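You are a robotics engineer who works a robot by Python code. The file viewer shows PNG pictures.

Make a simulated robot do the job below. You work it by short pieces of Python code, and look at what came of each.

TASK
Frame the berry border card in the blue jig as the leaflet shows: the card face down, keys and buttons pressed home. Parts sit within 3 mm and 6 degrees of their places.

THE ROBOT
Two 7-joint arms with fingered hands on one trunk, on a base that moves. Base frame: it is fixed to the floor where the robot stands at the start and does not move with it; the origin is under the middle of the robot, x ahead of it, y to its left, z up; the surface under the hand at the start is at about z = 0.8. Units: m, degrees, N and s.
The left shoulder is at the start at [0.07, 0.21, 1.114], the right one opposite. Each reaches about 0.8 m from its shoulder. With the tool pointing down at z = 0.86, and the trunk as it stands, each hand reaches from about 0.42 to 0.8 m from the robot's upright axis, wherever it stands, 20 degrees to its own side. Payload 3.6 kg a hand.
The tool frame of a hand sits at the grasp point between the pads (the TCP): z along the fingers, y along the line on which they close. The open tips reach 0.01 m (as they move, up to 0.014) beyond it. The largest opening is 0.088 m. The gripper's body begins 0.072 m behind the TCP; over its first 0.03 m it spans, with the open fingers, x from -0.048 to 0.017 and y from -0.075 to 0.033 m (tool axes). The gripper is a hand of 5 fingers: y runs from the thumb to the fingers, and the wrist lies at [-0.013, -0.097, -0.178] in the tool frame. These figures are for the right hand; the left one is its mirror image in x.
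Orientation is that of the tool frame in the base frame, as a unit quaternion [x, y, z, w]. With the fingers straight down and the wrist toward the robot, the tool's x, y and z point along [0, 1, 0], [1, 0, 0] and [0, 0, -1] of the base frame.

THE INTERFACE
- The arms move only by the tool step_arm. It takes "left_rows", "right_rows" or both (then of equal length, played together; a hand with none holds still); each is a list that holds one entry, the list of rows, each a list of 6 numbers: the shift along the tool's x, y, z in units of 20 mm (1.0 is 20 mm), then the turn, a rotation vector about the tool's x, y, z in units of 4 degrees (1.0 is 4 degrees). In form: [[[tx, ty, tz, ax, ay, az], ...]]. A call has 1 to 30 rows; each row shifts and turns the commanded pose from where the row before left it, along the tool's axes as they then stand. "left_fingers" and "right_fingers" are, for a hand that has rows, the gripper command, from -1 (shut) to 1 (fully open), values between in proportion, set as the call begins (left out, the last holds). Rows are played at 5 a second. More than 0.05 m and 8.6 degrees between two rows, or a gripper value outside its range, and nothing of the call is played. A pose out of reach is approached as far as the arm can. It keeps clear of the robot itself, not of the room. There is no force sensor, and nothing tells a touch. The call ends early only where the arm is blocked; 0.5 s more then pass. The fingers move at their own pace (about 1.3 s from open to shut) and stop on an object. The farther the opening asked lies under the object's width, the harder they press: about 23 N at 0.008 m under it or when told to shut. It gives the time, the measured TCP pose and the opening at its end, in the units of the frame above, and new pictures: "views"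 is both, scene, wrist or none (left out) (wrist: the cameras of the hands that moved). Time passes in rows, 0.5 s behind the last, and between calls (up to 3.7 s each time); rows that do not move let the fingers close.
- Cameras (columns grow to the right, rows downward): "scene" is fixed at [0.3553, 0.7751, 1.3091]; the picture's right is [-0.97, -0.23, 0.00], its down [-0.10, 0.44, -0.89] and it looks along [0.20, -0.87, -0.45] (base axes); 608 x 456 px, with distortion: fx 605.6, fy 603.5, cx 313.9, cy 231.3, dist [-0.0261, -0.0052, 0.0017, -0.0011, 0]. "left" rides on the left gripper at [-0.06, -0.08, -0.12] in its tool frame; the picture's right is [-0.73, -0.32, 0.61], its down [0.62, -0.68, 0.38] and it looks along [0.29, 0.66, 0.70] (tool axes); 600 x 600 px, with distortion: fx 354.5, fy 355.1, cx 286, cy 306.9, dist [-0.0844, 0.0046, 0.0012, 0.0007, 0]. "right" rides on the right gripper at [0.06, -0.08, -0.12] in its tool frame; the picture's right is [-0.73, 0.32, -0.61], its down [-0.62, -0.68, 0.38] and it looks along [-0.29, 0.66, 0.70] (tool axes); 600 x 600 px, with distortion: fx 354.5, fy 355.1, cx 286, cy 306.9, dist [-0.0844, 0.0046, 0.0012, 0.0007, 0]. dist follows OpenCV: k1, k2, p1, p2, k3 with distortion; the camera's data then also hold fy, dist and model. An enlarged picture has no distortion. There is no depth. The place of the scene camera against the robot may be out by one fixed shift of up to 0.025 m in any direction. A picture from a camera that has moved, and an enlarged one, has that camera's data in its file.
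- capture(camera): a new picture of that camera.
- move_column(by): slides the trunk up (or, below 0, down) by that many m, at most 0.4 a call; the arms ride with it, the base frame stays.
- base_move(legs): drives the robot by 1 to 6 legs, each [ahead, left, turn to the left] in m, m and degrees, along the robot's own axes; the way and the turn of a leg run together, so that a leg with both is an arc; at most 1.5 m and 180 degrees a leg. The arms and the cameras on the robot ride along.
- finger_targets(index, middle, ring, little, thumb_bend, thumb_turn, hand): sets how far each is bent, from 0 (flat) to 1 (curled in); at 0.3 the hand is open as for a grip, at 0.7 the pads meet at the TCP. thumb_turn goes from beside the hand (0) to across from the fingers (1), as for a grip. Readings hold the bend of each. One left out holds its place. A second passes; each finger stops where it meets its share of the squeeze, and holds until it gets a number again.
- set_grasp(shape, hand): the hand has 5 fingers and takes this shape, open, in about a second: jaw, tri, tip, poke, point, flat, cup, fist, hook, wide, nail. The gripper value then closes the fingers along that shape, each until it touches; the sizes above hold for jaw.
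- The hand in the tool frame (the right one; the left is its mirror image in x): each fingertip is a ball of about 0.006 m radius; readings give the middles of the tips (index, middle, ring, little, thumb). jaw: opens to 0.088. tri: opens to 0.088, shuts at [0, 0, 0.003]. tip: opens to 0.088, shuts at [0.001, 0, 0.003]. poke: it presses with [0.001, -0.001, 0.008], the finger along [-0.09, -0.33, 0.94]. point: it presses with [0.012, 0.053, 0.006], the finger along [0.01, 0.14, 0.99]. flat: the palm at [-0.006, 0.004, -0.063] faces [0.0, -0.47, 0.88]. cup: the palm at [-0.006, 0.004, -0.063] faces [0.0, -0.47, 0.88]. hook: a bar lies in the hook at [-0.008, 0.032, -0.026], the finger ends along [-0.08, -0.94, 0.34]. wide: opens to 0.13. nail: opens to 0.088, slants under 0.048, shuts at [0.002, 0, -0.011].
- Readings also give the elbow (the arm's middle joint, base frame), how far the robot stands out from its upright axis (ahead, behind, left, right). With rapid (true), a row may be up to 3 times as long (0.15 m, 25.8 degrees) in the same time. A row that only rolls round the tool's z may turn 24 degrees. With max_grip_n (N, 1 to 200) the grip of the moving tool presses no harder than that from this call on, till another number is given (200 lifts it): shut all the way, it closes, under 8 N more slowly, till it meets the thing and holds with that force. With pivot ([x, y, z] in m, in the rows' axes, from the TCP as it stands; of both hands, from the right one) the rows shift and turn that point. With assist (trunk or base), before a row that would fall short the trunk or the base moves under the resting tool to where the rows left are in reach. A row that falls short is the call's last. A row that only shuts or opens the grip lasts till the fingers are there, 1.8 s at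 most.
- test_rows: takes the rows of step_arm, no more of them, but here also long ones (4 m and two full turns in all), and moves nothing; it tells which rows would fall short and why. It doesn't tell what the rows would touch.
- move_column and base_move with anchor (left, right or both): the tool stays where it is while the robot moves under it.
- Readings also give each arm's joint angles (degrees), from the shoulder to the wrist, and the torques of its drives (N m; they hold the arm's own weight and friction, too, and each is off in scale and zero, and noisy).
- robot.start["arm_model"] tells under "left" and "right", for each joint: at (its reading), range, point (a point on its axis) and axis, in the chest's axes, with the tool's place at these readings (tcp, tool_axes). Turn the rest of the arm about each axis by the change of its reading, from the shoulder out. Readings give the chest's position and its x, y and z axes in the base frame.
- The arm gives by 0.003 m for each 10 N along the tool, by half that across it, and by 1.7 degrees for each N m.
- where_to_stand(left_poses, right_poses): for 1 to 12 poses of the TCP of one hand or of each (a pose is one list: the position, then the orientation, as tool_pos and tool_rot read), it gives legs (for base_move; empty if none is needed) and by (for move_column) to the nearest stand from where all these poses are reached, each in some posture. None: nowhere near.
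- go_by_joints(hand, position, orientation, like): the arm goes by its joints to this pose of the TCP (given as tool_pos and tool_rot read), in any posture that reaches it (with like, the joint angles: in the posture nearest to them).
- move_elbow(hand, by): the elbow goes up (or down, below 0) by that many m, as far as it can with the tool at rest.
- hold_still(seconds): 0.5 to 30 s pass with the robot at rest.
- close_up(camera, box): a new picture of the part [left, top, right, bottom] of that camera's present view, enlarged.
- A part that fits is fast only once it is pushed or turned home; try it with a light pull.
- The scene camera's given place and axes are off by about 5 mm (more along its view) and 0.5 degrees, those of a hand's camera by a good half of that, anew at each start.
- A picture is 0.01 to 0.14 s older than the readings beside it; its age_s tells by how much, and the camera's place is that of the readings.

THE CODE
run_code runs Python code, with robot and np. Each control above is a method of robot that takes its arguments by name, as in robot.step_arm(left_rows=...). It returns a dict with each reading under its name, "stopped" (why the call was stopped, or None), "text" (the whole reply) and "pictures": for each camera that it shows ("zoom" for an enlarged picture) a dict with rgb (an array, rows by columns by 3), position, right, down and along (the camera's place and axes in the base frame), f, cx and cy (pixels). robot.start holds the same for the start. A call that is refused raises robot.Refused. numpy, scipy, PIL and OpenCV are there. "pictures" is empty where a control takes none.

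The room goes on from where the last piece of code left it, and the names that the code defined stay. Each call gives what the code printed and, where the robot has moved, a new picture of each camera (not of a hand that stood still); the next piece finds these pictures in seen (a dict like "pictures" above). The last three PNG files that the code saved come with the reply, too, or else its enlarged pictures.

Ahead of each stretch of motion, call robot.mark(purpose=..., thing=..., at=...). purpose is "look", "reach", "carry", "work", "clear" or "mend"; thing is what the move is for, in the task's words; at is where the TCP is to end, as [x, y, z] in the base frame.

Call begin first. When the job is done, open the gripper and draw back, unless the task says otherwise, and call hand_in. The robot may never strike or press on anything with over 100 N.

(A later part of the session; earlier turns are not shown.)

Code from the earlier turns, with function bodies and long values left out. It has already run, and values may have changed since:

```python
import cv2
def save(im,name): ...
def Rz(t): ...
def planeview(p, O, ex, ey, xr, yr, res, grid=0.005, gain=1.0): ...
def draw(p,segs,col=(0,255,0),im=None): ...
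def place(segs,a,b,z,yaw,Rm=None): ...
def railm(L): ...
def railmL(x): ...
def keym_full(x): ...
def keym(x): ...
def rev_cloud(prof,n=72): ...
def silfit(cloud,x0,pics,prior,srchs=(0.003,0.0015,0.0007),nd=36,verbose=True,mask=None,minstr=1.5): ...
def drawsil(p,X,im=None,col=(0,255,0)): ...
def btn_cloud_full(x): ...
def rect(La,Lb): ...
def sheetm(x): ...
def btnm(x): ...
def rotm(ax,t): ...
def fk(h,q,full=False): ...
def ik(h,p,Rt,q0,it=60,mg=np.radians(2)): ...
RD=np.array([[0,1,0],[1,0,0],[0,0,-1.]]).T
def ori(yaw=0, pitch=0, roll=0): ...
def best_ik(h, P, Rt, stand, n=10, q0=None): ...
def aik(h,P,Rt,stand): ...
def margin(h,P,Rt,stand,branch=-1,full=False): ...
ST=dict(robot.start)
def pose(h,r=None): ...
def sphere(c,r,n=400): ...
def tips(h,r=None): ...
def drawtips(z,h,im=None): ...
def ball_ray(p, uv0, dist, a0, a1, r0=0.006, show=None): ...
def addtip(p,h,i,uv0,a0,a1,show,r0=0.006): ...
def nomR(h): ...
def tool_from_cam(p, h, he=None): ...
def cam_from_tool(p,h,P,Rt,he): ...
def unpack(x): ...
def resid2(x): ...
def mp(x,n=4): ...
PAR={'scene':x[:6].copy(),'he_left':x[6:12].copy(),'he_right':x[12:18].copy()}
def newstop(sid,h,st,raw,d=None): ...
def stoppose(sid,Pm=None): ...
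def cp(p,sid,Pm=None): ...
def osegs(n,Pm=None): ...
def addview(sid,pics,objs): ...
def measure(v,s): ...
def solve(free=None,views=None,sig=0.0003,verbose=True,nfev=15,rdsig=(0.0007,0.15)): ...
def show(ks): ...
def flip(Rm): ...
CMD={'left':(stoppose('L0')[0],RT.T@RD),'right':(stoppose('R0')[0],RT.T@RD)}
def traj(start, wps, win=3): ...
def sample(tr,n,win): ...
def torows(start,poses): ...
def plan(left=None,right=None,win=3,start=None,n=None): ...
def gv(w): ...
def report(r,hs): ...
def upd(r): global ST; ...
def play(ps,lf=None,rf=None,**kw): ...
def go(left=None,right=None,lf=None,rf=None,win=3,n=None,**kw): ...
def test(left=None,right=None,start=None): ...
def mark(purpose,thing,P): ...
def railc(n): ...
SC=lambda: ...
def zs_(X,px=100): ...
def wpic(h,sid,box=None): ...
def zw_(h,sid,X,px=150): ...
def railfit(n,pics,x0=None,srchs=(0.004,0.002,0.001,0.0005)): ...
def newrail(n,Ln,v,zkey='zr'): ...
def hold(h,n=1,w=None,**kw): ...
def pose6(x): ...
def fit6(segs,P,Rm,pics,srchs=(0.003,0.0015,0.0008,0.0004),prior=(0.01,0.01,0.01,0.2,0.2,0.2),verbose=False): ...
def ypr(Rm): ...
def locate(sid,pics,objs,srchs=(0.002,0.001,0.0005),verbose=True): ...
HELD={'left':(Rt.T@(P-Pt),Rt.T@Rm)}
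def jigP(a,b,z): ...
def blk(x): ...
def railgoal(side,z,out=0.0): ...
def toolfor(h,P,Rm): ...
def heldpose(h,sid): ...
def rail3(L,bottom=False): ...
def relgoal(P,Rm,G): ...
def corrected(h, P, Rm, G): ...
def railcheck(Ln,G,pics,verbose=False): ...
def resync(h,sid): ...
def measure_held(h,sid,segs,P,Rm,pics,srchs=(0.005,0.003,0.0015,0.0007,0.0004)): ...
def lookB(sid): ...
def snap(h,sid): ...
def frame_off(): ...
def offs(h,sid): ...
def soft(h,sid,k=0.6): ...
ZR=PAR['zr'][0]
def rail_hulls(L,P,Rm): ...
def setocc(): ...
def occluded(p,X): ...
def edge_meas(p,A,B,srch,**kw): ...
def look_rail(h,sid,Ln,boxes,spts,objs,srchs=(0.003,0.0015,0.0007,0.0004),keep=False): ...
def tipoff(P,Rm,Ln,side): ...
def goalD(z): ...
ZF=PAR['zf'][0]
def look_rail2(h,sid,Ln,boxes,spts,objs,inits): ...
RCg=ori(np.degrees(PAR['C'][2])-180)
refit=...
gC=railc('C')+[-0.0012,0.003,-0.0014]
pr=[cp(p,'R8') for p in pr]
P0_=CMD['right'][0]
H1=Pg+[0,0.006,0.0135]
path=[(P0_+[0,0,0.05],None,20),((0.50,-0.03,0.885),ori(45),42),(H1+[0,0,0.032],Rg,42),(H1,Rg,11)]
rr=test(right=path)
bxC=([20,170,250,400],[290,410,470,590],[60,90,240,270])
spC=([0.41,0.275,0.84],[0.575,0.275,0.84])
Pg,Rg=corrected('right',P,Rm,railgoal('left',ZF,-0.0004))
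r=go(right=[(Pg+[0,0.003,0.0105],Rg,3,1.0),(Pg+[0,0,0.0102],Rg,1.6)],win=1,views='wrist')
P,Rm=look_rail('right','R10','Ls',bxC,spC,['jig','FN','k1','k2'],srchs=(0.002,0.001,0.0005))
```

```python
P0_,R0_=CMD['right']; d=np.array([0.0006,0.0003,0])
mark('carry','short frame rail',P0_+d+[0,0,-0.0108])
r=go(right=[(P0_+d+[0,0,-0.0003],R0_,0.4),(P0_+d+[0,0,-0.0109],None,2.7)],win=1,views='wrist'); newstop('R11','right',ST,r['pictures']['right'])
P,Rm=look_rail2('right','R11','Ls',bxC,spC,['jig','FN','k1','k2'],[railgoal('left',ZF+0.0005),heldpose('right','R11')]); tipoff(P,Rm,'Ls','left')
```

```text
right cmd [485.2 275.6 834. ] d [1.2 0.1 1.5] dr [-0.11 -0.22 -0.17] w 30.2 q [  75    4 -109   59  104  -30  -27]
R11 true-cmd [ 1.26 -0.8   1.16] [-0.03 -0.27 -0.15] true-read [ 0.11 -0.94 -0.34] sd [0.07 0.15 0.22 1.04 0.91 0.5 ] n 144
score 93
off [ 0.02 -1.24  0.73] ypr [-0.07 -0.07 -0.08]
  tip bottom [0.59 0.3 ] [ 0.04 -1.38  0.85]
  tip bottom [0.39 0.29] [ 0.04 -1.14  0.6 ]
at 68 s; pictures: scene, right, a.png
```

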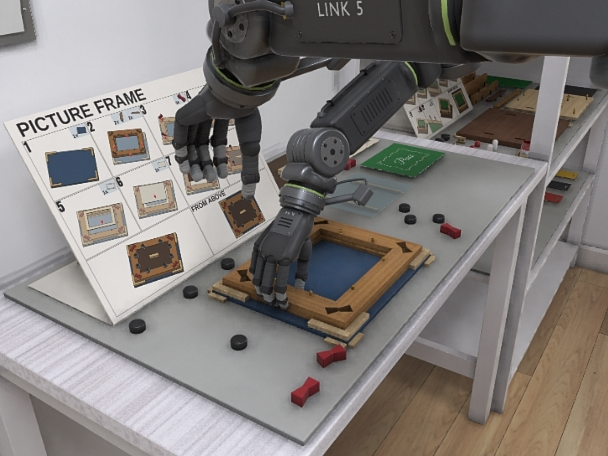

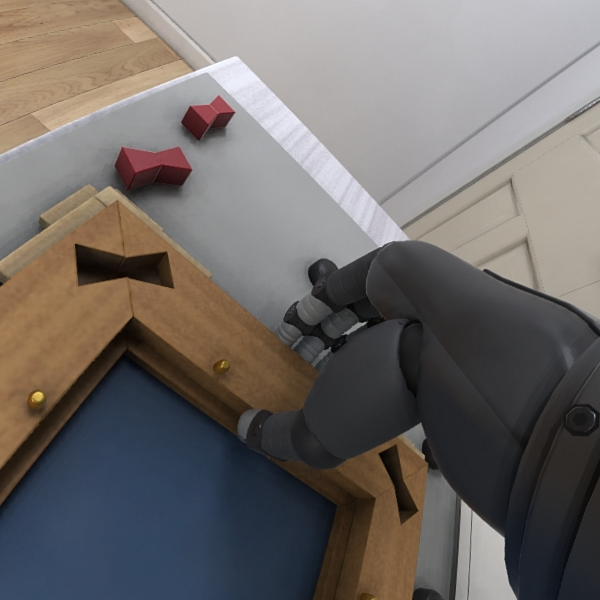

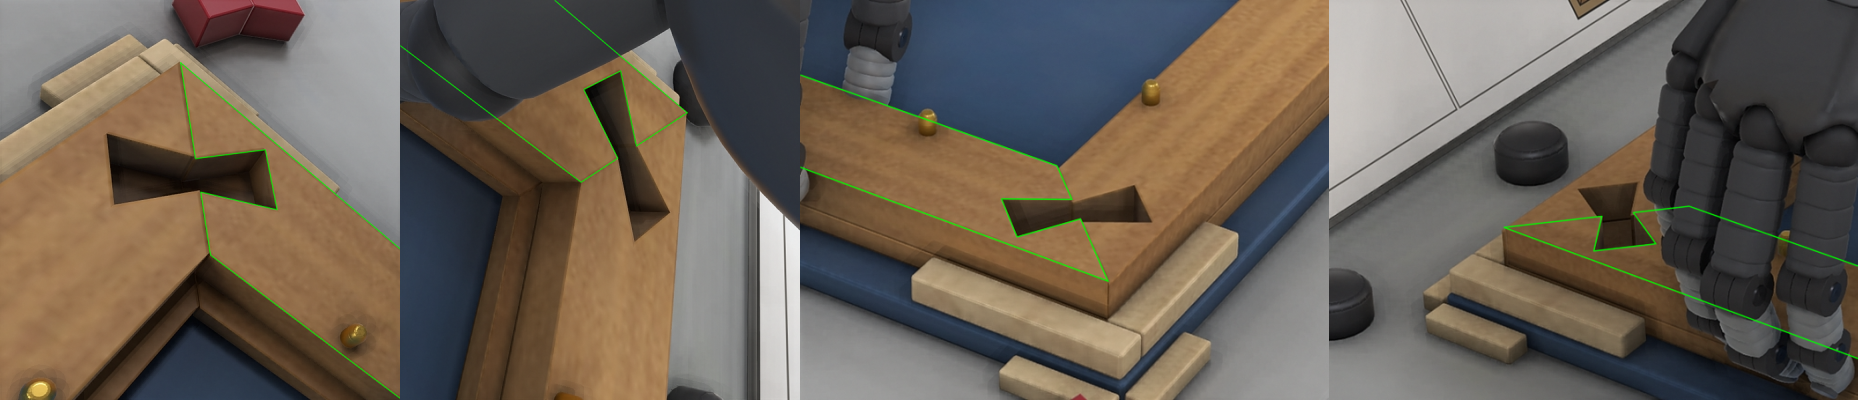

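```python
P0_,R0_=CMD['right']; d=np.array([0.0,0.0010,-0.0007])
r=go(right=[(P0_+d,R0_,0.7)],win=1,views='wrist'); newstop('R12','right',ST,r['pictures']['right'])
P,Rm=look_rail2('right','R12','Ls',bxC,spC,['jig','FN','k1','k2'],[railgoal('left',ZF)]); tipoff(P,Rm,'Ls','left')
zz=[zs_([a,b,0.835],100) for a,b in ((0.41,0.07),(0.41,0.27),(0.575,0.07),(0.575,0.27))]
newrail('FL','Ls',[P[0],P[1],np.radians(ypr(Rm)[0])],'zf'); setocc()
refit(['FR','FF','FN'],zz); setocc(); frame_off()
```

```text
right cmd [485.2 276.6 833.3] d [ 1.9 -0.5  1.3] dr [ 0.03 -0.31 -0.28] w 31.9 q [  75    4 -109   59  105  -30  -27]
R12 true-cmd [ 1.3  -1.05  0.92] [-0.02 -0.28 -0.19] true-read [-0.57 -0.54 -0.37] sd [0.08 0.15 0.22 1.1  0.89 0.53] n 143
score 101
off [ 0.12 -1.03  0.08] ypr [-0.13 -0.03 -0.53]
  tip bottom [0.59 0.3 ] [ 0.13 -1.42  0.13]
  tip bottom [0.39 0.29] [ 0.13 -0.96  0.03]
FR off [ 0.3  -0.49  0.  ] ypr [0.06 0.   0.  ]
FF off [ 0.72 -0.65  0.  ] ypr [0.08 0.   0.  ]
FN off [-0.5  -0.56  0.  ] ypr [-0.03  0.    0.  ]
FL off [ 0.12 -1.03  0.  ] ypr [-0.13  0.    0.  ]
at 69 s; pictures: scene, a.png
```

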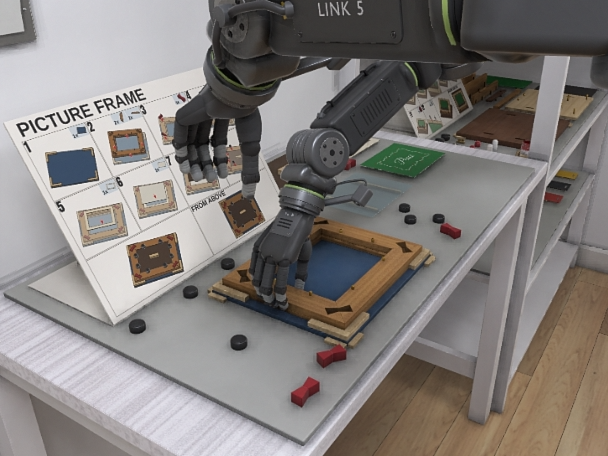

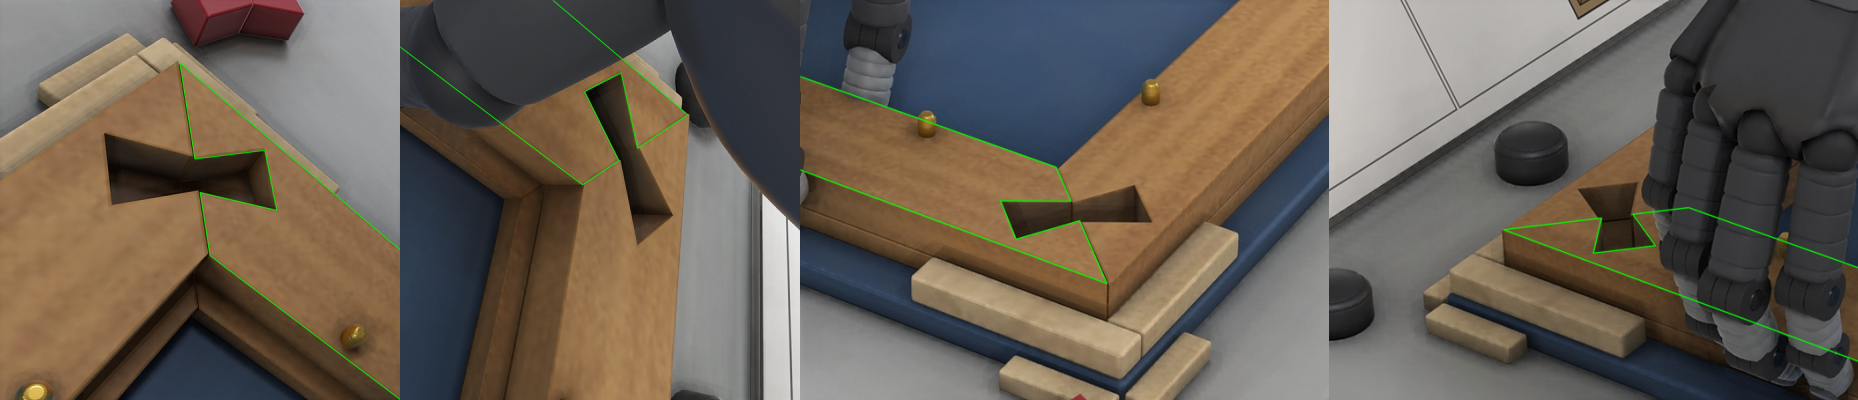

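```python
P0_,R0_=CMD['right']; d=np.array([0.0,0.0008,0.0003])
r=go(right=[(P0_+d,Rz(np.radians(0.1))@R0_,0.5)],win=1,views='wrist'); newstop('R13','right',ST,r['pictures']['right'])
P,Rm=look_rail2('right','R13','Ls',bxC,spC,['jig','FN','k1','k2'],[railgoal('left',ZF)]); tipoff(P,Rm,'Ls','left')
```

```text
right cmd [485.2 277.4 833.6] d [ 2.1 -0.7  0.8] dr [ 0.03 -0.31 -0.38] w 31.0 q [  75    4 -109   58  105  -30  -27]
R13 true-cmd [ 1.64 -1.48  0.52] [-0.01 -0.26 -0.31] true-read [-0.45 -0.77 -0.27] sd [0.07 0.15 0.21 0.99 0.85 0.47] n 144
score 94
off [ 0.26 -0.79  0.12] ypr [-0.3  -0.02 -0.05]
  tip bottom [0.59 0.3 ] [ 0.26 -1.34  0.16]
  tip bottom [0.39 0.29] [ 0.26 -0.26  0.09]
at 70 s; pictures: scene, a.png
```

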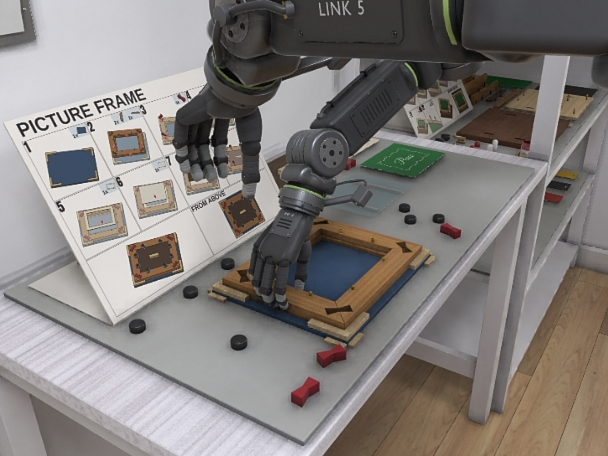

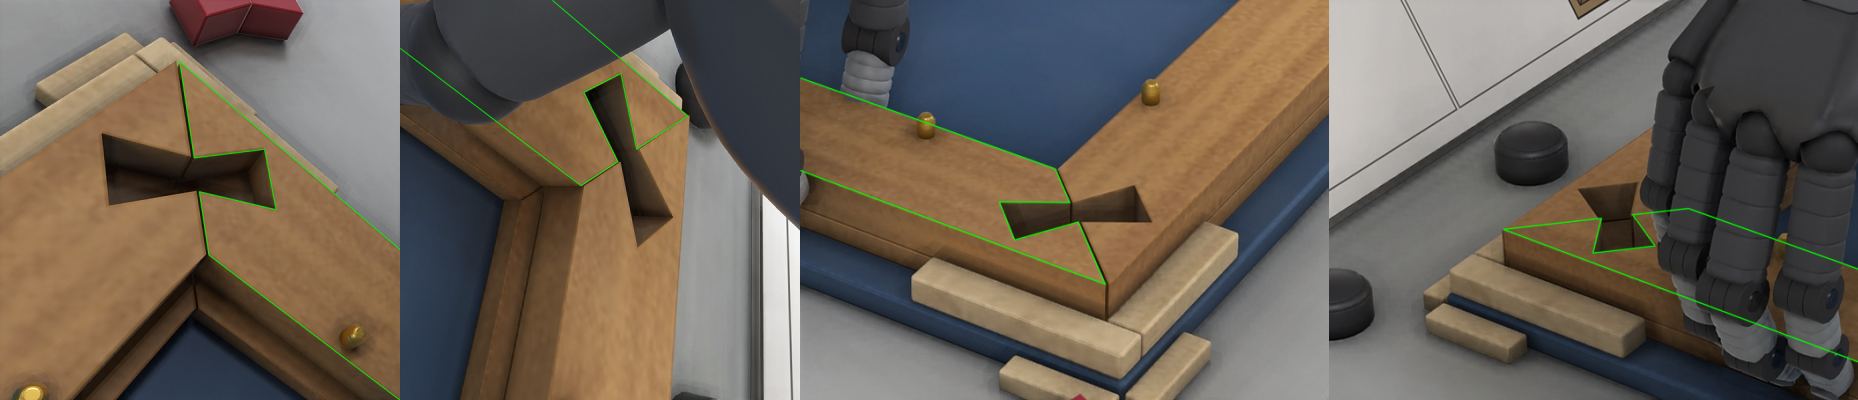

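```python
P0_,R0_=CMD['right']; d=np.array([-0.0006,0.0005,0.0002])
r=go(right=[(P0_+d,Rz(np.radians(0.5))@R0_,0.5,0.3)],win=1,views='wrist'); newstop('R14','right',ST,r['pictures']['right'])
P,Rm=look_rail2('right','R14','Ls',bxC,spC,['jig','FN','k1','k2'],[railgoal('left',ZF)]); tipoff(P,Rm,'Ls','left')
tests=[('left','k1',(0.371,0.412,0.824),ori(-4)),('left','k2',(0.379,0.341,0.824),ori(-26)),('left','k3',(0.38,-0.061,0.824),ori(-112)),('left','FL',(0.572,0.273,0.845),ori(45)),('left','FL-135',(0.572,0.273,0.845),ori(-135)),('left','NL',(0.41,0.273,0.845),ori(-45)),('left','FR',(0.572,0.066,0.845),ori(-45)),('left','NR',(0.41,0.066,0.845),ori(-135)),
('right','k3',(0.38,-0.061,0.824),ori(68)),('right','k4',(0.69,-0.245,0.824),ori(0)),('right','NR',(0.41,0.066,0.845),ori(45)),('right','FL45',(0.572,0.273,0.845),ori(45)),('right','FR',(0.572,0.066,0.845),ori(-45))]
print([(t[0],t[1],int(margin(t[0],t[2],t[3],(0,0,19.2,1.222)))) for t in tests])
```

```text
right cmd [484.6 277.9 833.8] d [ 2.1 -0.7  1.1] dr [-0.22 -0.24 -0.3 ] w 31.0 q [  75    4 -108   58  105  -31  -28]
R14 true-cmd [ 1.46 -1.07  0.5 ] [-0.23 -0.17 -0.29] true-read [-0.62 -0.39 -0.6 ] sd [0.07 0.15 0.22 1.01 0.92 0.48] n 146
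score 97
off [-0.43  0.12  0.06] ypr [-0.25  0.04 -0.09]
  tip bottom [0.59 0.3 ] [-0.44 -0.36 -0.01]
  tip bottom [0.39 0.29] [-0.44  0.54  0.14]
[('left', 'k1', 39), ('left', 'k2', 39), ('left', 'k3', 18), ('left', 'FL', 21), ('left', 'FL-135', -99), ('left', 'NL', 43), ('left', 'FR', 23), ('left', 'NR', 17), ('right', 'k3', 15), ('right', 'k4', 47), ('right', 'NR', 21), ('right', 'FL45', 23), ('right', 'FR', 8)]
at 71 s; pictures: scene, a.png
```

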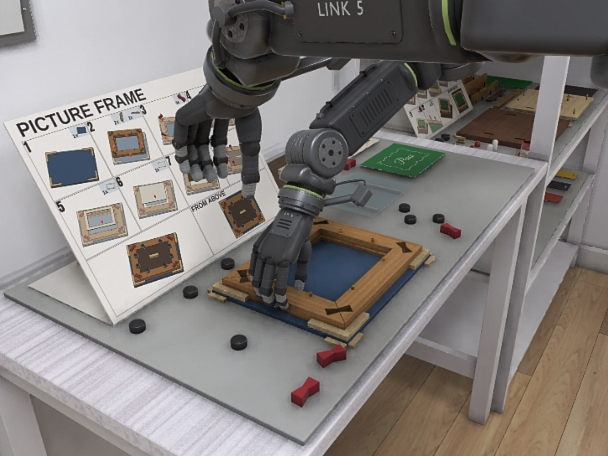

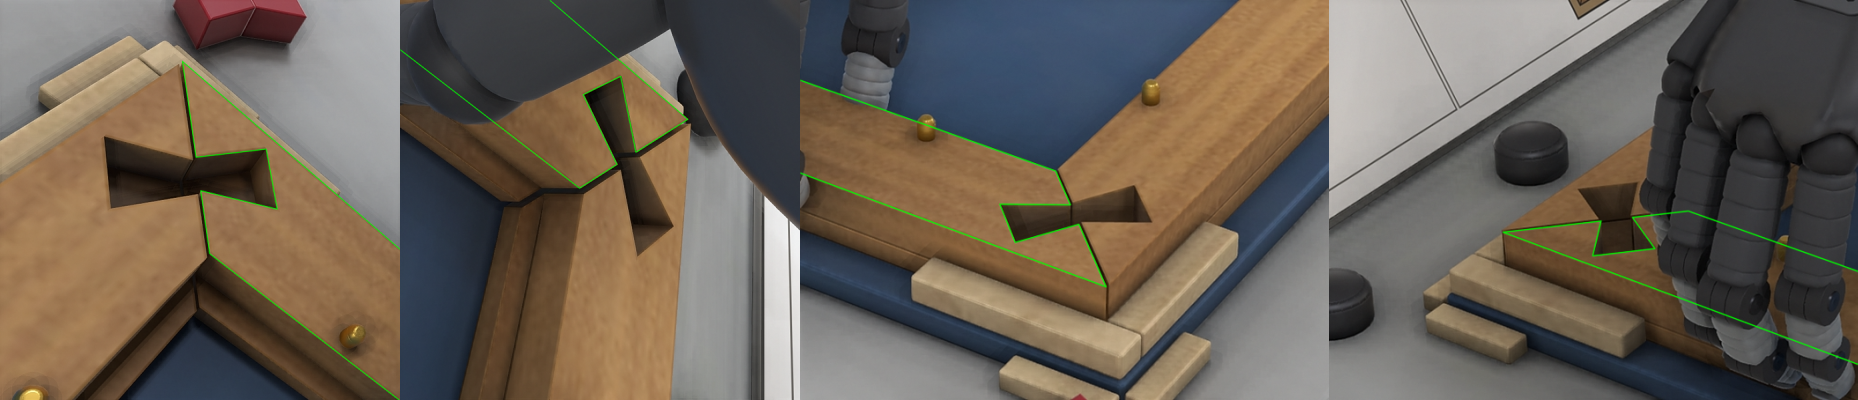

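```python
P0_,R0_=CMD['right']; d=np.array([0.00045,-0.0003,0.0])
r=go(right=[(P0_+d,Rz(np.radians(0.22))@R0_,0.6,0.3)],win=1,views='wrist'); newstop('R15','right',ST,r['pictures']['right'])
P,Rm=look_rail2('right','R15','Ls',bxC,spC,['jig','FN','k1','k2'],[railgoal('left',ZF)]); tipoff(P,Rm,'Ls','left')
```

```text
right cmd [485.1 277.6 833.8] d [ 1.5 -0.1  1.1] dr [-0.33 -0.26 -0.06] w 31.0 q [  74    4 -108   58  105  -31  -29]
R15 true-cmd [ 0.91 -0.65  0.78] [-0.3  -0.2  -0.12] true-read [-0.62 -0.56 -0.32] sd [0.07 0.15 0.22 1.02 0.89 0.49] n 147
score 81
off [-0.5   0.35  0.05] ypr [-0.15  0.06 -0.05]
  tip bottom [0.59 0.3 ] [-0.52  0.08 -0.06]
  tip bottom [0.39 0.29] [-0.52  0.6   0.15]
at 72 s; pictures: scene, a.png
```

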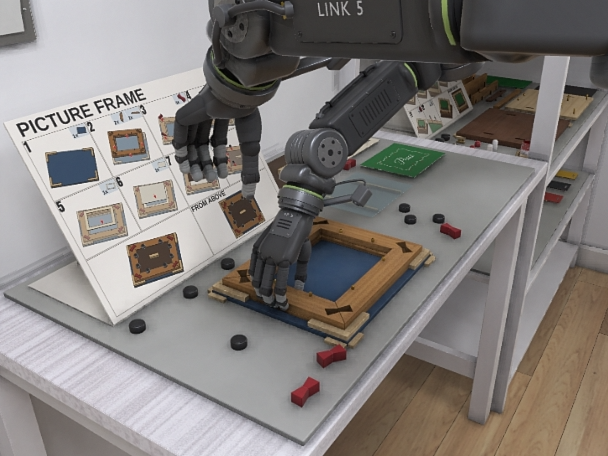

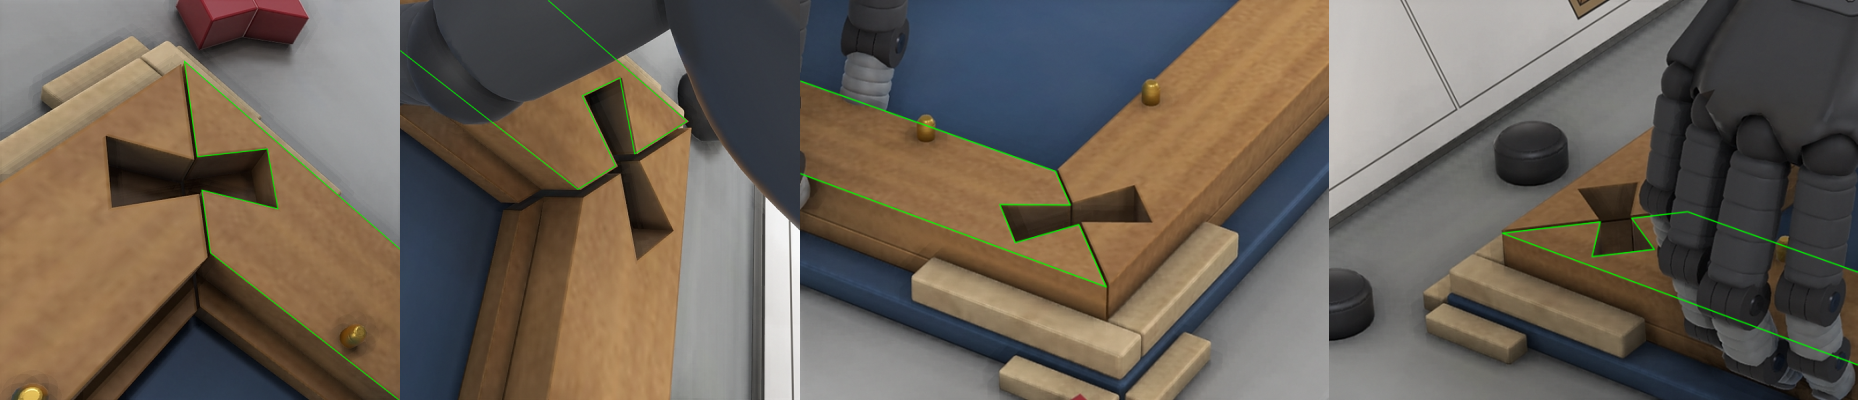

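```python
P0_,R0_=CMD['right']; d=np.array([0.0006,-0.0007,0.0])
r=go(right=[(P0_+d,R0_,0.5,0.3)],win=1,views='wrist'); newstop('R16','right',ST,r['pictures']['right'])
P,Rm=look_rail2('right','R16','Ls',bxC,spC,['jig','FN','k1','k2'],[railgoal('left',ZF)]); tipoff(P,Rm,'Ls','left')
```

```text
right cmd [485.7 276.9 833.8] d [1.  0.3 1.1] dr [-0.33 -0.26 -0.06] w 31.0 q [  74    4 -108   58  105  -31  -29]
R16 true-cmd [ 0.38 -0.18  0.79] [-0.3  -0.21 -0.03] true-read [-0.65 -0.51 -0.3 ] sd [0.07 0.15 0.22 1.02 0.88 0.49] n 147
score 89
off [-0.47  0.18  0.38] ypr [-0.25 -0.19  0.04]
  tip bottom [0.59 0.3 ] [-0.41 -0.25  0.73]
  tip bottom [0.39 0.29] [-0.41  0.64  0.03]
at 73 s; pictures: scene, a.png
```

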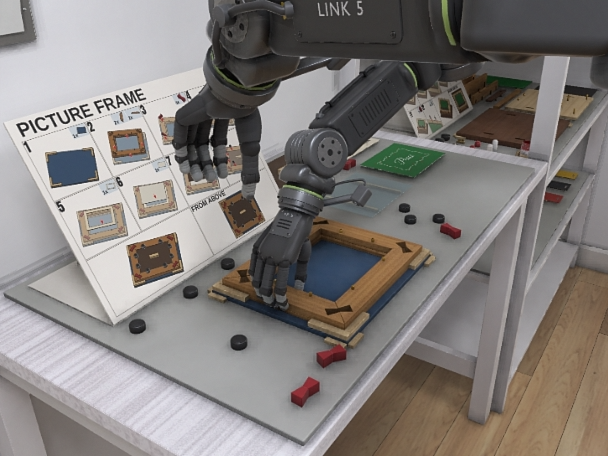

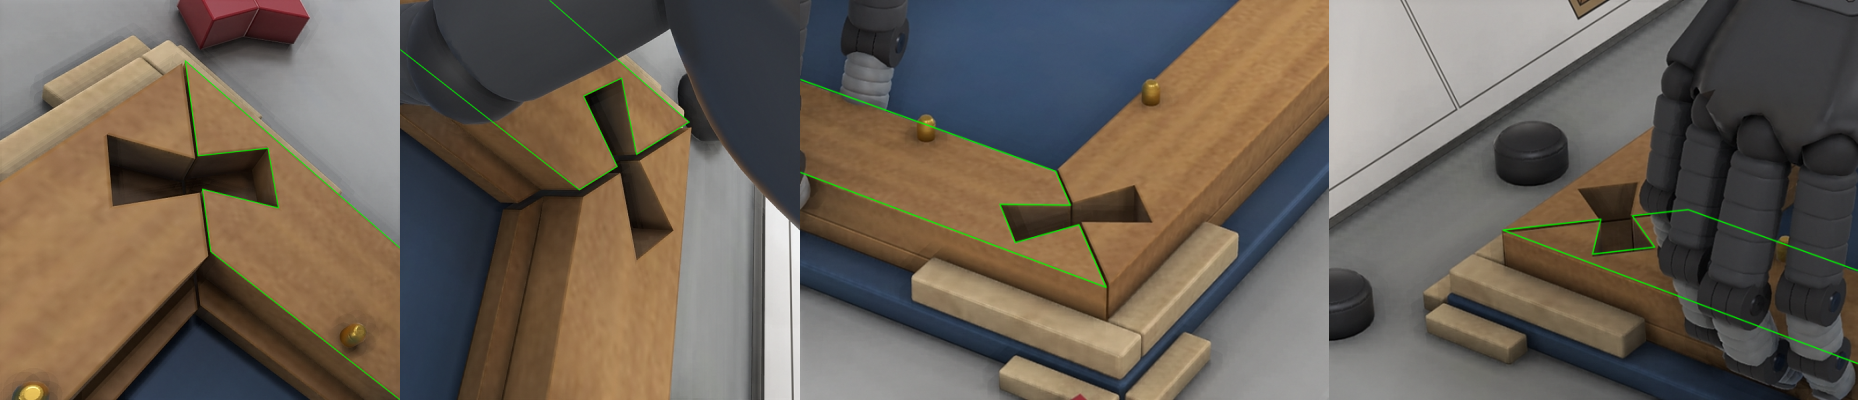

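```python
P0_,R0_=CMD['right']; d=np.array([0.0006,-0.0010,-0.0002])
r=go(right=[(P0_+d,R0_,0.7,0.3)],win=1,views='wrist'); newstop('R17','right',ST,r['pictures']['right'])
P,Rm=look_rail2('right','R17','Ls',bxC,spC,['jig','FN','k1','k2'],[railgoal('left',ZF)]); tipoff(P,Rm,'Ls','left')
```

```text
right cmd [486.3 275.9 833.6] d [1.2 0.5 0.7] dr [-0.3  -0.37 -0.06] w 31.6 q [  74    4 -108   58  105  -31  -29]
R17 true-cmd [-0.06 -0.04  0.72] [-0.24 -0.28 -0.04] true-read [-1.29 -0.58  0.03] sd [0.07 0.15 0.22 1.04 0.89 0.49] n 149
score 95
off [-0.4  -0.51  0.28] ypr [-0.17 -0.17  0.18]
  tip bottom [0.59 0.3 ] [-0.35 -0.76  0.59]
  tip bottom [0.39 0.29] [-0.35 -0.15 -0.02]
at 73 s; pictures: scene, a.png
```

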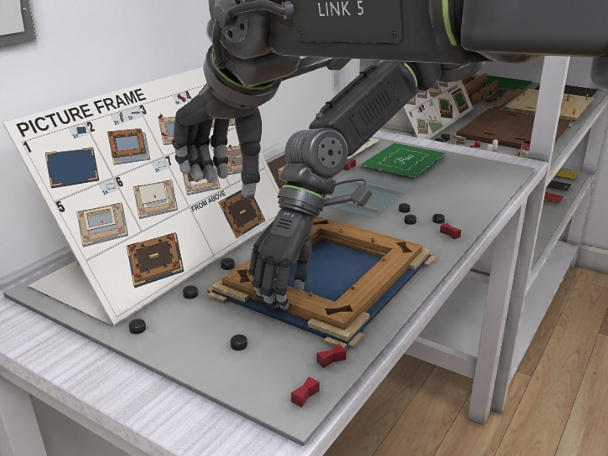

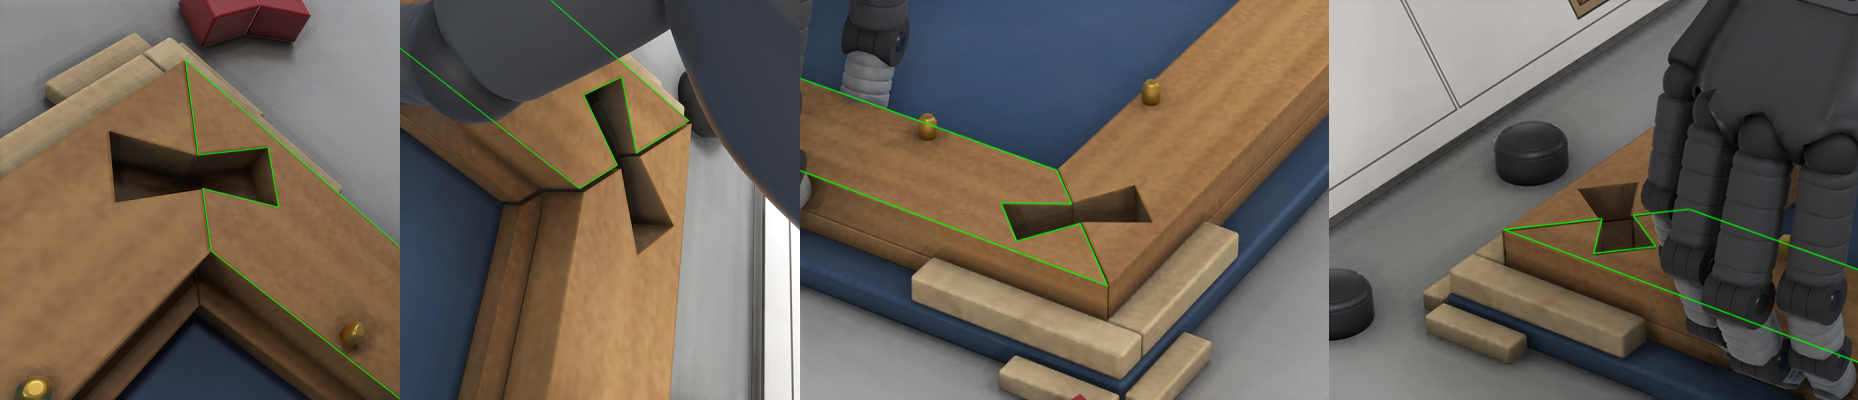

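```python
mark('clear','short frame rail',CMD['right'][0]+[0,0,0.05])
hold('right',1,0.046)
P0_=CMD['right'][0]; ZK=PAR['zk'][0]
k3h=np.r_[PAR['k3'][:2],ZK+0.06]; Rk3=ori(np.degrees(PAR['k3'][2])+90)
path=[(P0_+[0,0,0.03],None,15),(P0_+[-0.02,-0.06,0.06],None,35),(k3h+[0.012,0.03,0.01],Rk3,42)]
rr=test(right=path+[(k3h,None),(k3h-[0,0,0.06],None),(k3h,None),((0.41,0.066,0.87),ori(45)),((0.41,0.066,0.84),None)])
if 'every row' in rr['text']:
    mark('reach','key',k3h-[0,0,0.06])
    r=go(right=path)
    r=upd(robot.set_grasp(shape='tip',hand='right')); print(r['right_fingertips'],r['right_bend'],r['right_width'])
    zz=[zs_([a,b,0.835],100) for a,b in ((0.41,0.07),(0.41,0.27),(0.575,0.07),(0.575,0.27))]
    PAR['FL']=np.array([P[0],P[1],np.radians(ypr(Rm)[0])]); setocc(); refit(['FR','FF','FN','FL'],zz); setocc(); frame_off()
    save(np.hstack([p['rgb'][80:380,120:520] for p in zz]),'a.png')
```

```text
right cmd [486.3 275.9 833.6] d [ 0.2  0.5 -0.4] dr [-0.33 -0.26 -0.06] w 44.2 q [  74    4 -108   58  105  -32  -29]
every row is in reach
right fingertips at the last pose, as now bent (base frame): [[0.433, -0.056, 0.837], [0.44, -0.068, 0.837], [0.446, -0.08, 0.84], [0.452, -0.092, 0.85], [0.382, -0.086, 0.837]]
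right cmd [392.3 -31.8 893.9] d [ 0.  -0.1 -0. ] dr [ 0.    0.11 -0.  ] w 44.7 q [  83   68 -120  135   36  -35   41]
[[0.0002, 0.0482, 0.0025], [-0.007, -0.0016, -0.0365], [-0.0214, -0.0061, -0.0417], [-0.0307, -0.0071, -0.0476], [0.0007, -0.0504, 0.0012]] [0.31, 0.91, 0.92, 0.92, 0.33, 0.98] 0.0859
FR off [ 0.39 -0.45  0.  ] ypr [0.17 0.   0.  ]
FF off [ 0.58 -0.63  0.  ] ypr [0.03 0.   0.  ]
FN off [-0.51 -0.69  0.  ] ypr [0.01 0.   0.  ]
FL off [-0.54 -0.76  0.  ] ypr [-0.02  0.    0.  ]
at 79 s; pictures: scene, right, a.png
```

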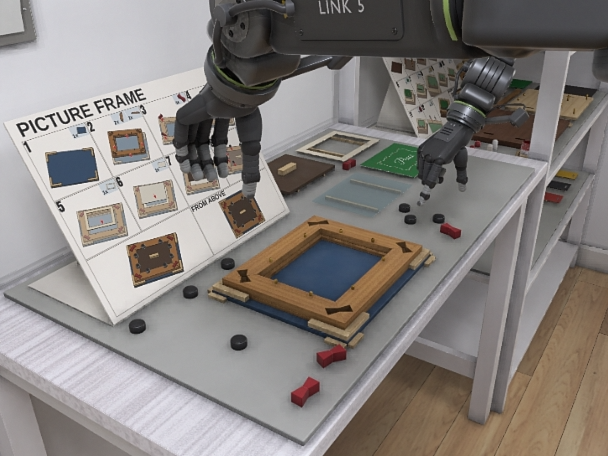

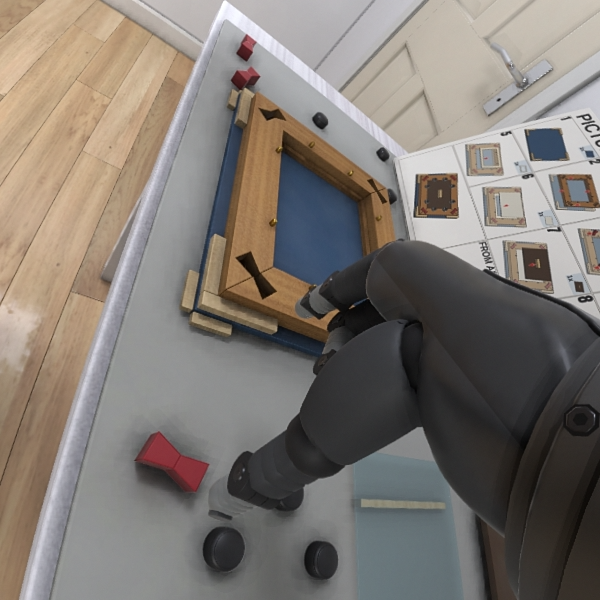

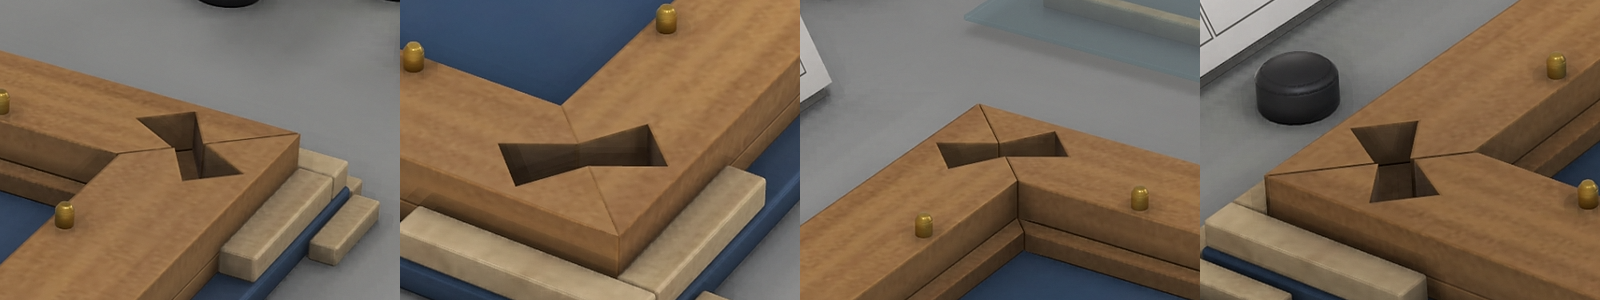

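```python
snap('right','R18')
pr=[wpic('right','R18',b) for b in ([180,210,320,350],[120,405,230,515],[220,70,400,250])]
v=locate('R18',pr,['jig','FR','FN','FL','FF','k3','k1','k2'],srchs=(0.0025,0.001,0.0005))
vs=dict(sid='scene',pics=[p['raw'] for p in zz],objs=['FR','FF','FN','FL'],ms=None)
for s in (0.0006,0.0004):
    measure(v,s); measure(vs,s); solve(free=['R18','FR','FF','FN','FL','k3'],views=[v,vs],verbose=False,nfev=3,sig=0.00015)
setocc(); frame_off(); offs('right','R18')
CORN={'NR':('FN','FR',(-1,-1)),'NL':('FN','FL',(-1,1)),'FR':('FF','FR',(1,-1)),'FL':('FF','FL',(1,1))}
def pocket(c,verbose=True):
    n1,n2,(sa,sb)=CORN[c]; cs=[]
    for n in (n1,n2):
        L=PAR['Ll' if n in ('FF','FN') else 'Ls'][0]; v=PAR[n]; pc=PAR['rp'][4]/2**.5
        cand=[np.r_[v[:2],0]+Rz(v[2])@np.array([pc,sg*(L/2-pc),0]) for sg in (1,-1)]
        cs.append(min(cand,key=lambda x:np.linalg.norm(x-jigP(sa*0.08,sb*0.1,0))))
    m=Rz(PAR['jig'][3])@np.array([sa,sb,0])/2**.5; d=cs[1]-cs[0]; C=(cs[0]+cs[1])/2; C[2]=PAR['zf'][0]
    if verbose: print(c,np.round(C*1000,2),'shear %.2f gap %.2f'%(d@m*1000,np.linalg.norm(d-(d@m)*m)*1000))
    return C,np.arctan2(m[1],m[0])+np.pi/2
for c in CORN: pocket(c)
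print(PAR['rp']*1000,PAR['kp']*1000)
p=cp(pr[1],'R18'); k=PAR['k3']
def keyview(p,c,yaw,z,half=0.022,res=0.00006,gain=1.3):
    ex=Rz(yaw)[:,0]; ey=Rz(yaw)[:,1]
    return planeview(p,[c[0],c[1],z],ex,ey,(-half,half),(-0.013,0.013),res,0.002,gain)
C,yw=pocket('NR',False)
save(np.hstack([keyview(p,k,k[2],ZK),keyview(cp(pr[0],'R18'),C,yw,ZF)]),'a.png')
```

```text
R18 true-cmd [ 0.13 -0.17  0.07] [0.11 0.14 0.07] true-read [-0.1  -0.46 -0.39] sd [0.06 0.06 0.13 0.35 0.31 0.18] n 323
FR off [ 0.46 -0.5   0.  ] ypr [0.16 0.   0.  ]
FF off [ 0.6 -0.7  0. ] ypr [-0.01  0.    0.  ]
FN off [-0.42 -0.76  0.  ] ypr [0.03 0.   0.  ]
FL off [-0.57 -0.73  0.  ] ypr [-0.  0.  0.]
R18 true-cmd [ 0.11 -0.42  0.4 ] [0.08 0.16 0.08]
NR [410.76  65.88 834.65] shear -0.56 gap 0.53
NL [409.52 271.6  834.65] shear 0.08 gap 0.05
FR [572.98  66.69 834.65] shear -0.43 gap 0.17
FL [571.79 272.18 834.65] shear -0.85 gap 0.81
[36.1299  8.6796 16.901  17.3929 31.2364] [33.8973 15.4926  7.6231]
at 81 s; pictures: a.png
```

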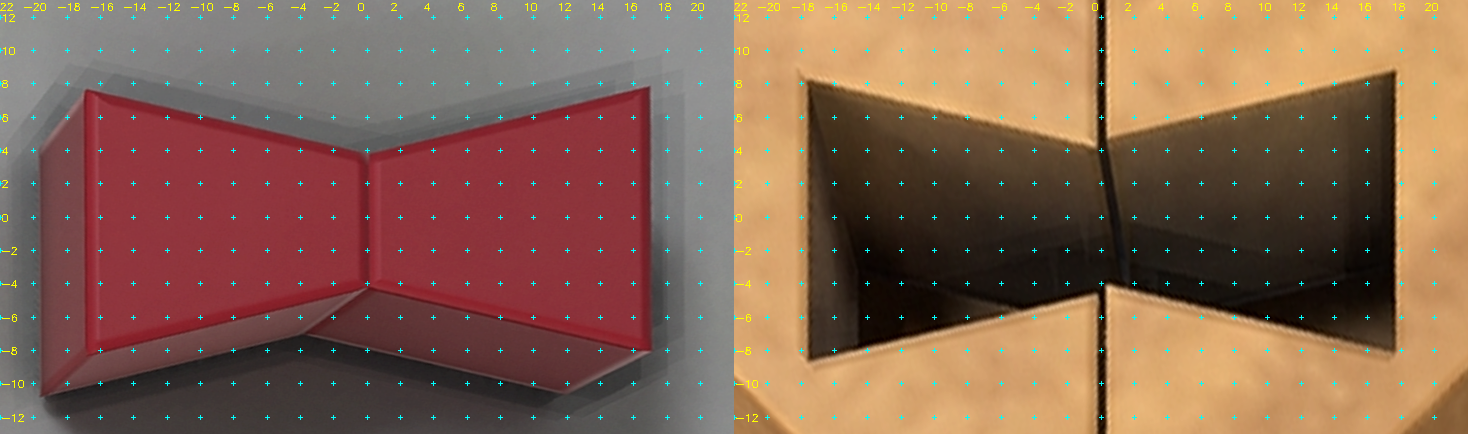

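```python
ZK=PAR['zk'][0]
def keyc(n): return np.r_[PAR[n][:2],PAR['zk'][0]]
def keyyaw(n,near):
    y=np.degrees(PAR[n][2])+90; return y-180*np.round((y-near)/180)
CMD['left']=(CMD['left'][0]+np.array([0.0008,0.0002,-0.001]),CMD['left'][1])
mark('reach','key',keyc('k2'))
r=upd(robot.set_grasp(shape='tip',hand='left'))
Rk2=ori(keyyaw('k2',-26)); Rk3=ori(keyyaw('k3',68))
r=go(left=[(keyc('k2')+[0,0.005,0.06],Rk2,35),(keyc('k2')+[0,0,0.018],Rk2,16)],right=[(keyc('k3')+[0,0,0.04],Rk3,12),(keyc('k3')+[0,0,0.018],Rk3,8)],lf=0.019,rf=0.019,views='both')
newstop('L12','left',ST,r['pictures']['left']); newstop('R19','right',ST,r['pictures']['right'])
print(r['left_fingertips'],r['right_fingertips'])
```

```text
left cmd [378.7 340.7 841.9] d [0.8 0.3 0.2] dr [-0.24  0.1  -0.18] w 18.5 q [  82   58 -120  106   56  -20   23]
right cmd [380.4 -62.  841.9] d [-0.9 -0.1  0.8] dr [-0.11  0.23  0.11] w 19.3 q [  72   71 -120  130   22  -29   45]
[[-0.0009, 0.0148, 0.0046], [0.0072, -0.0026, -0.0398], [0.0208, -0.0059, -0.0459], [0.0297, -0.0078, -0.052], [-0.0005, -0.0167, 0.0014]] [[0.0006, 0.0142, 0.0023], [-0.0066, -0.0032, -0.0387], [-0.0207, -0.0062, -0.0462], [-0.0315, -0.0074, -0.0522], [0.0003, -0.0169, 0.0018]]
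at 86 s; pictures: scene, right, left
```

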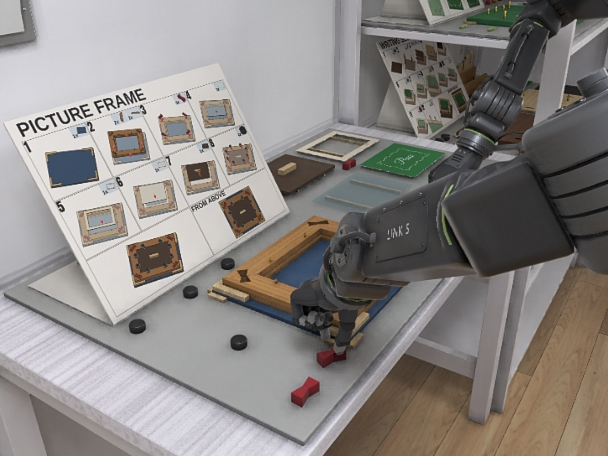

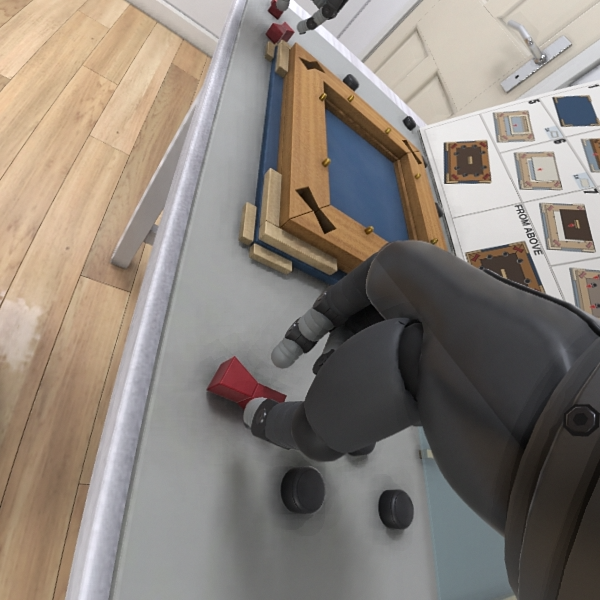

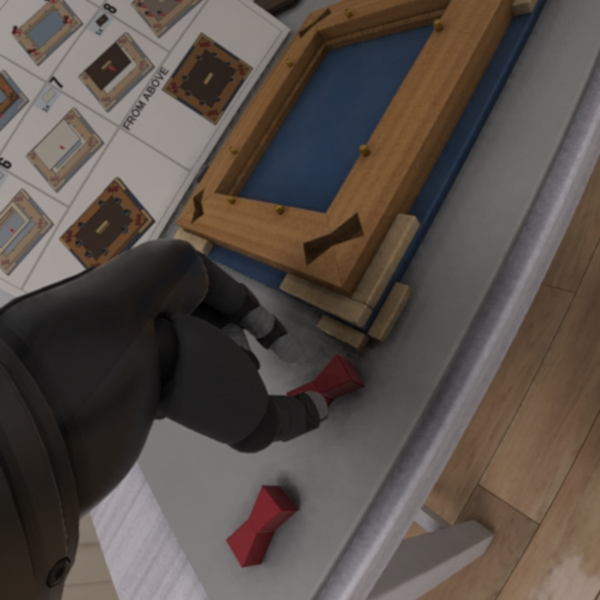

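```python
HM2=np.array([(600,330),(480,265),(410,237),(375,245),(322,285),(285,325),(266,352),(280,372),(315,372),(300,398),(245,395),(238,430),(295,460),(345,466),(425,425),(455,490),(505,540),(510,600),(600,600)],np.float32)
HMcur={'left':HM2,'right':HM2}
FRAME=['jig','FR','FN','FL','FF']
pl=[wpic('left','L12',b) for b in ([250,170,430,350],[210,330,400,570],[170,0,540,230])]
vl=locate('L12',pl,FRAME+['k1','k2'],srchs=(0.0025,0.001,0.0005))
pr=[wpic('right','R19',b) for b in ([230,140,390,300],[190,330,310,450],[250,20,450,220])]
vr=locate('R19',pr,FRAME+['k3'],srchs=(0.0025,0.001,0.0005))
save(np.hstack([cv2.resize(draw(cp(pl[1],'L12'),osegs('k1')+osegs('k2')),(400,400)),cv2.resize(draw(cp(pr[1],'R19'),osegs('k3')),(400,400))]),'a.png')
soft('left','L12',0.8); soft('right','R19',0.8)
gl=keyc('k2')+[0,0,-0.001]; gr=keyc('k3')+[0,0,-0.001]
r=go(left=[(gl,Rk2,7)],right=[(gr,Rk3,7)],win=2)
r=play({'left':[CMD['left']],'right':[CMD['right']]},lf=0,rf=0,max_grip_n=10,views='wrist')
newstop('L13','left',ST,r['pictures']['left']); newstop('R20','right',ST,r['pictures']['right'])
print(r['left_fingertips'],r['right_fingertips'])
```

```text
L12 true-cmd [ 0.87 -0.71 -0.04] [-0.29  0.15 -0.23] true-read [ 0.03 -0.97 -0.21] sd [0.07 0.04 0.09 0.27 0.33 0.23] n 456
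R19 true-cmd [ 0.2  -0.03 -0.33] [0.04 0.21 0.17] true-read [ 1.09  0.06 -1.1 ] sd [0.06 0.09 0.11 0.25 0.27 0.17] n 371
left cmd [378.7 340.7 822.9] d [0.1 0.3 0.4] dr [-0.18 -0.31  0.19] w 18.5 q [  77   57 -118  104   52  -19   26]
right cmd [380.4 -62.  822.9] d [-0.1 -0.3  0.4] dr [-0.12 -0.34 -0.25] w 19.3 q [  68   69 -118  128   17  -29   48]
left cmd [378.7 340.7 822.9] d [0.1 0.4 0.7] dr [-0.02 -0.32  0.34] w 3.6 q [  77   57 -118  104   52  -19   26]
right cmd [380.4 -62.  822.9] d [-0.2 -0.4  0.4] dr [-0.24 -0.34 -0.25] w 6.2 q [  68   69 -118  128   17  -29   48]
[[-0.009, 0.0016, 0.0021], [0.0082, -0.0028, -0.0462], [0.0211, -0.006, -0.0508], [0.0299, -0.0061, -0.0566], [0.0028, -0.0069, 0.0014]] [[0.0021, 0.0088, 0.0028], [-0.0072, -0.0038, -0.0447], [-0.0211, -0.0065, -0.0509], [-0.0295, -0.0064, -0.0561], [-0.0003, -0.0088, 0.0024]]
at 89 s; pictures: scene, right, left, a.png
```

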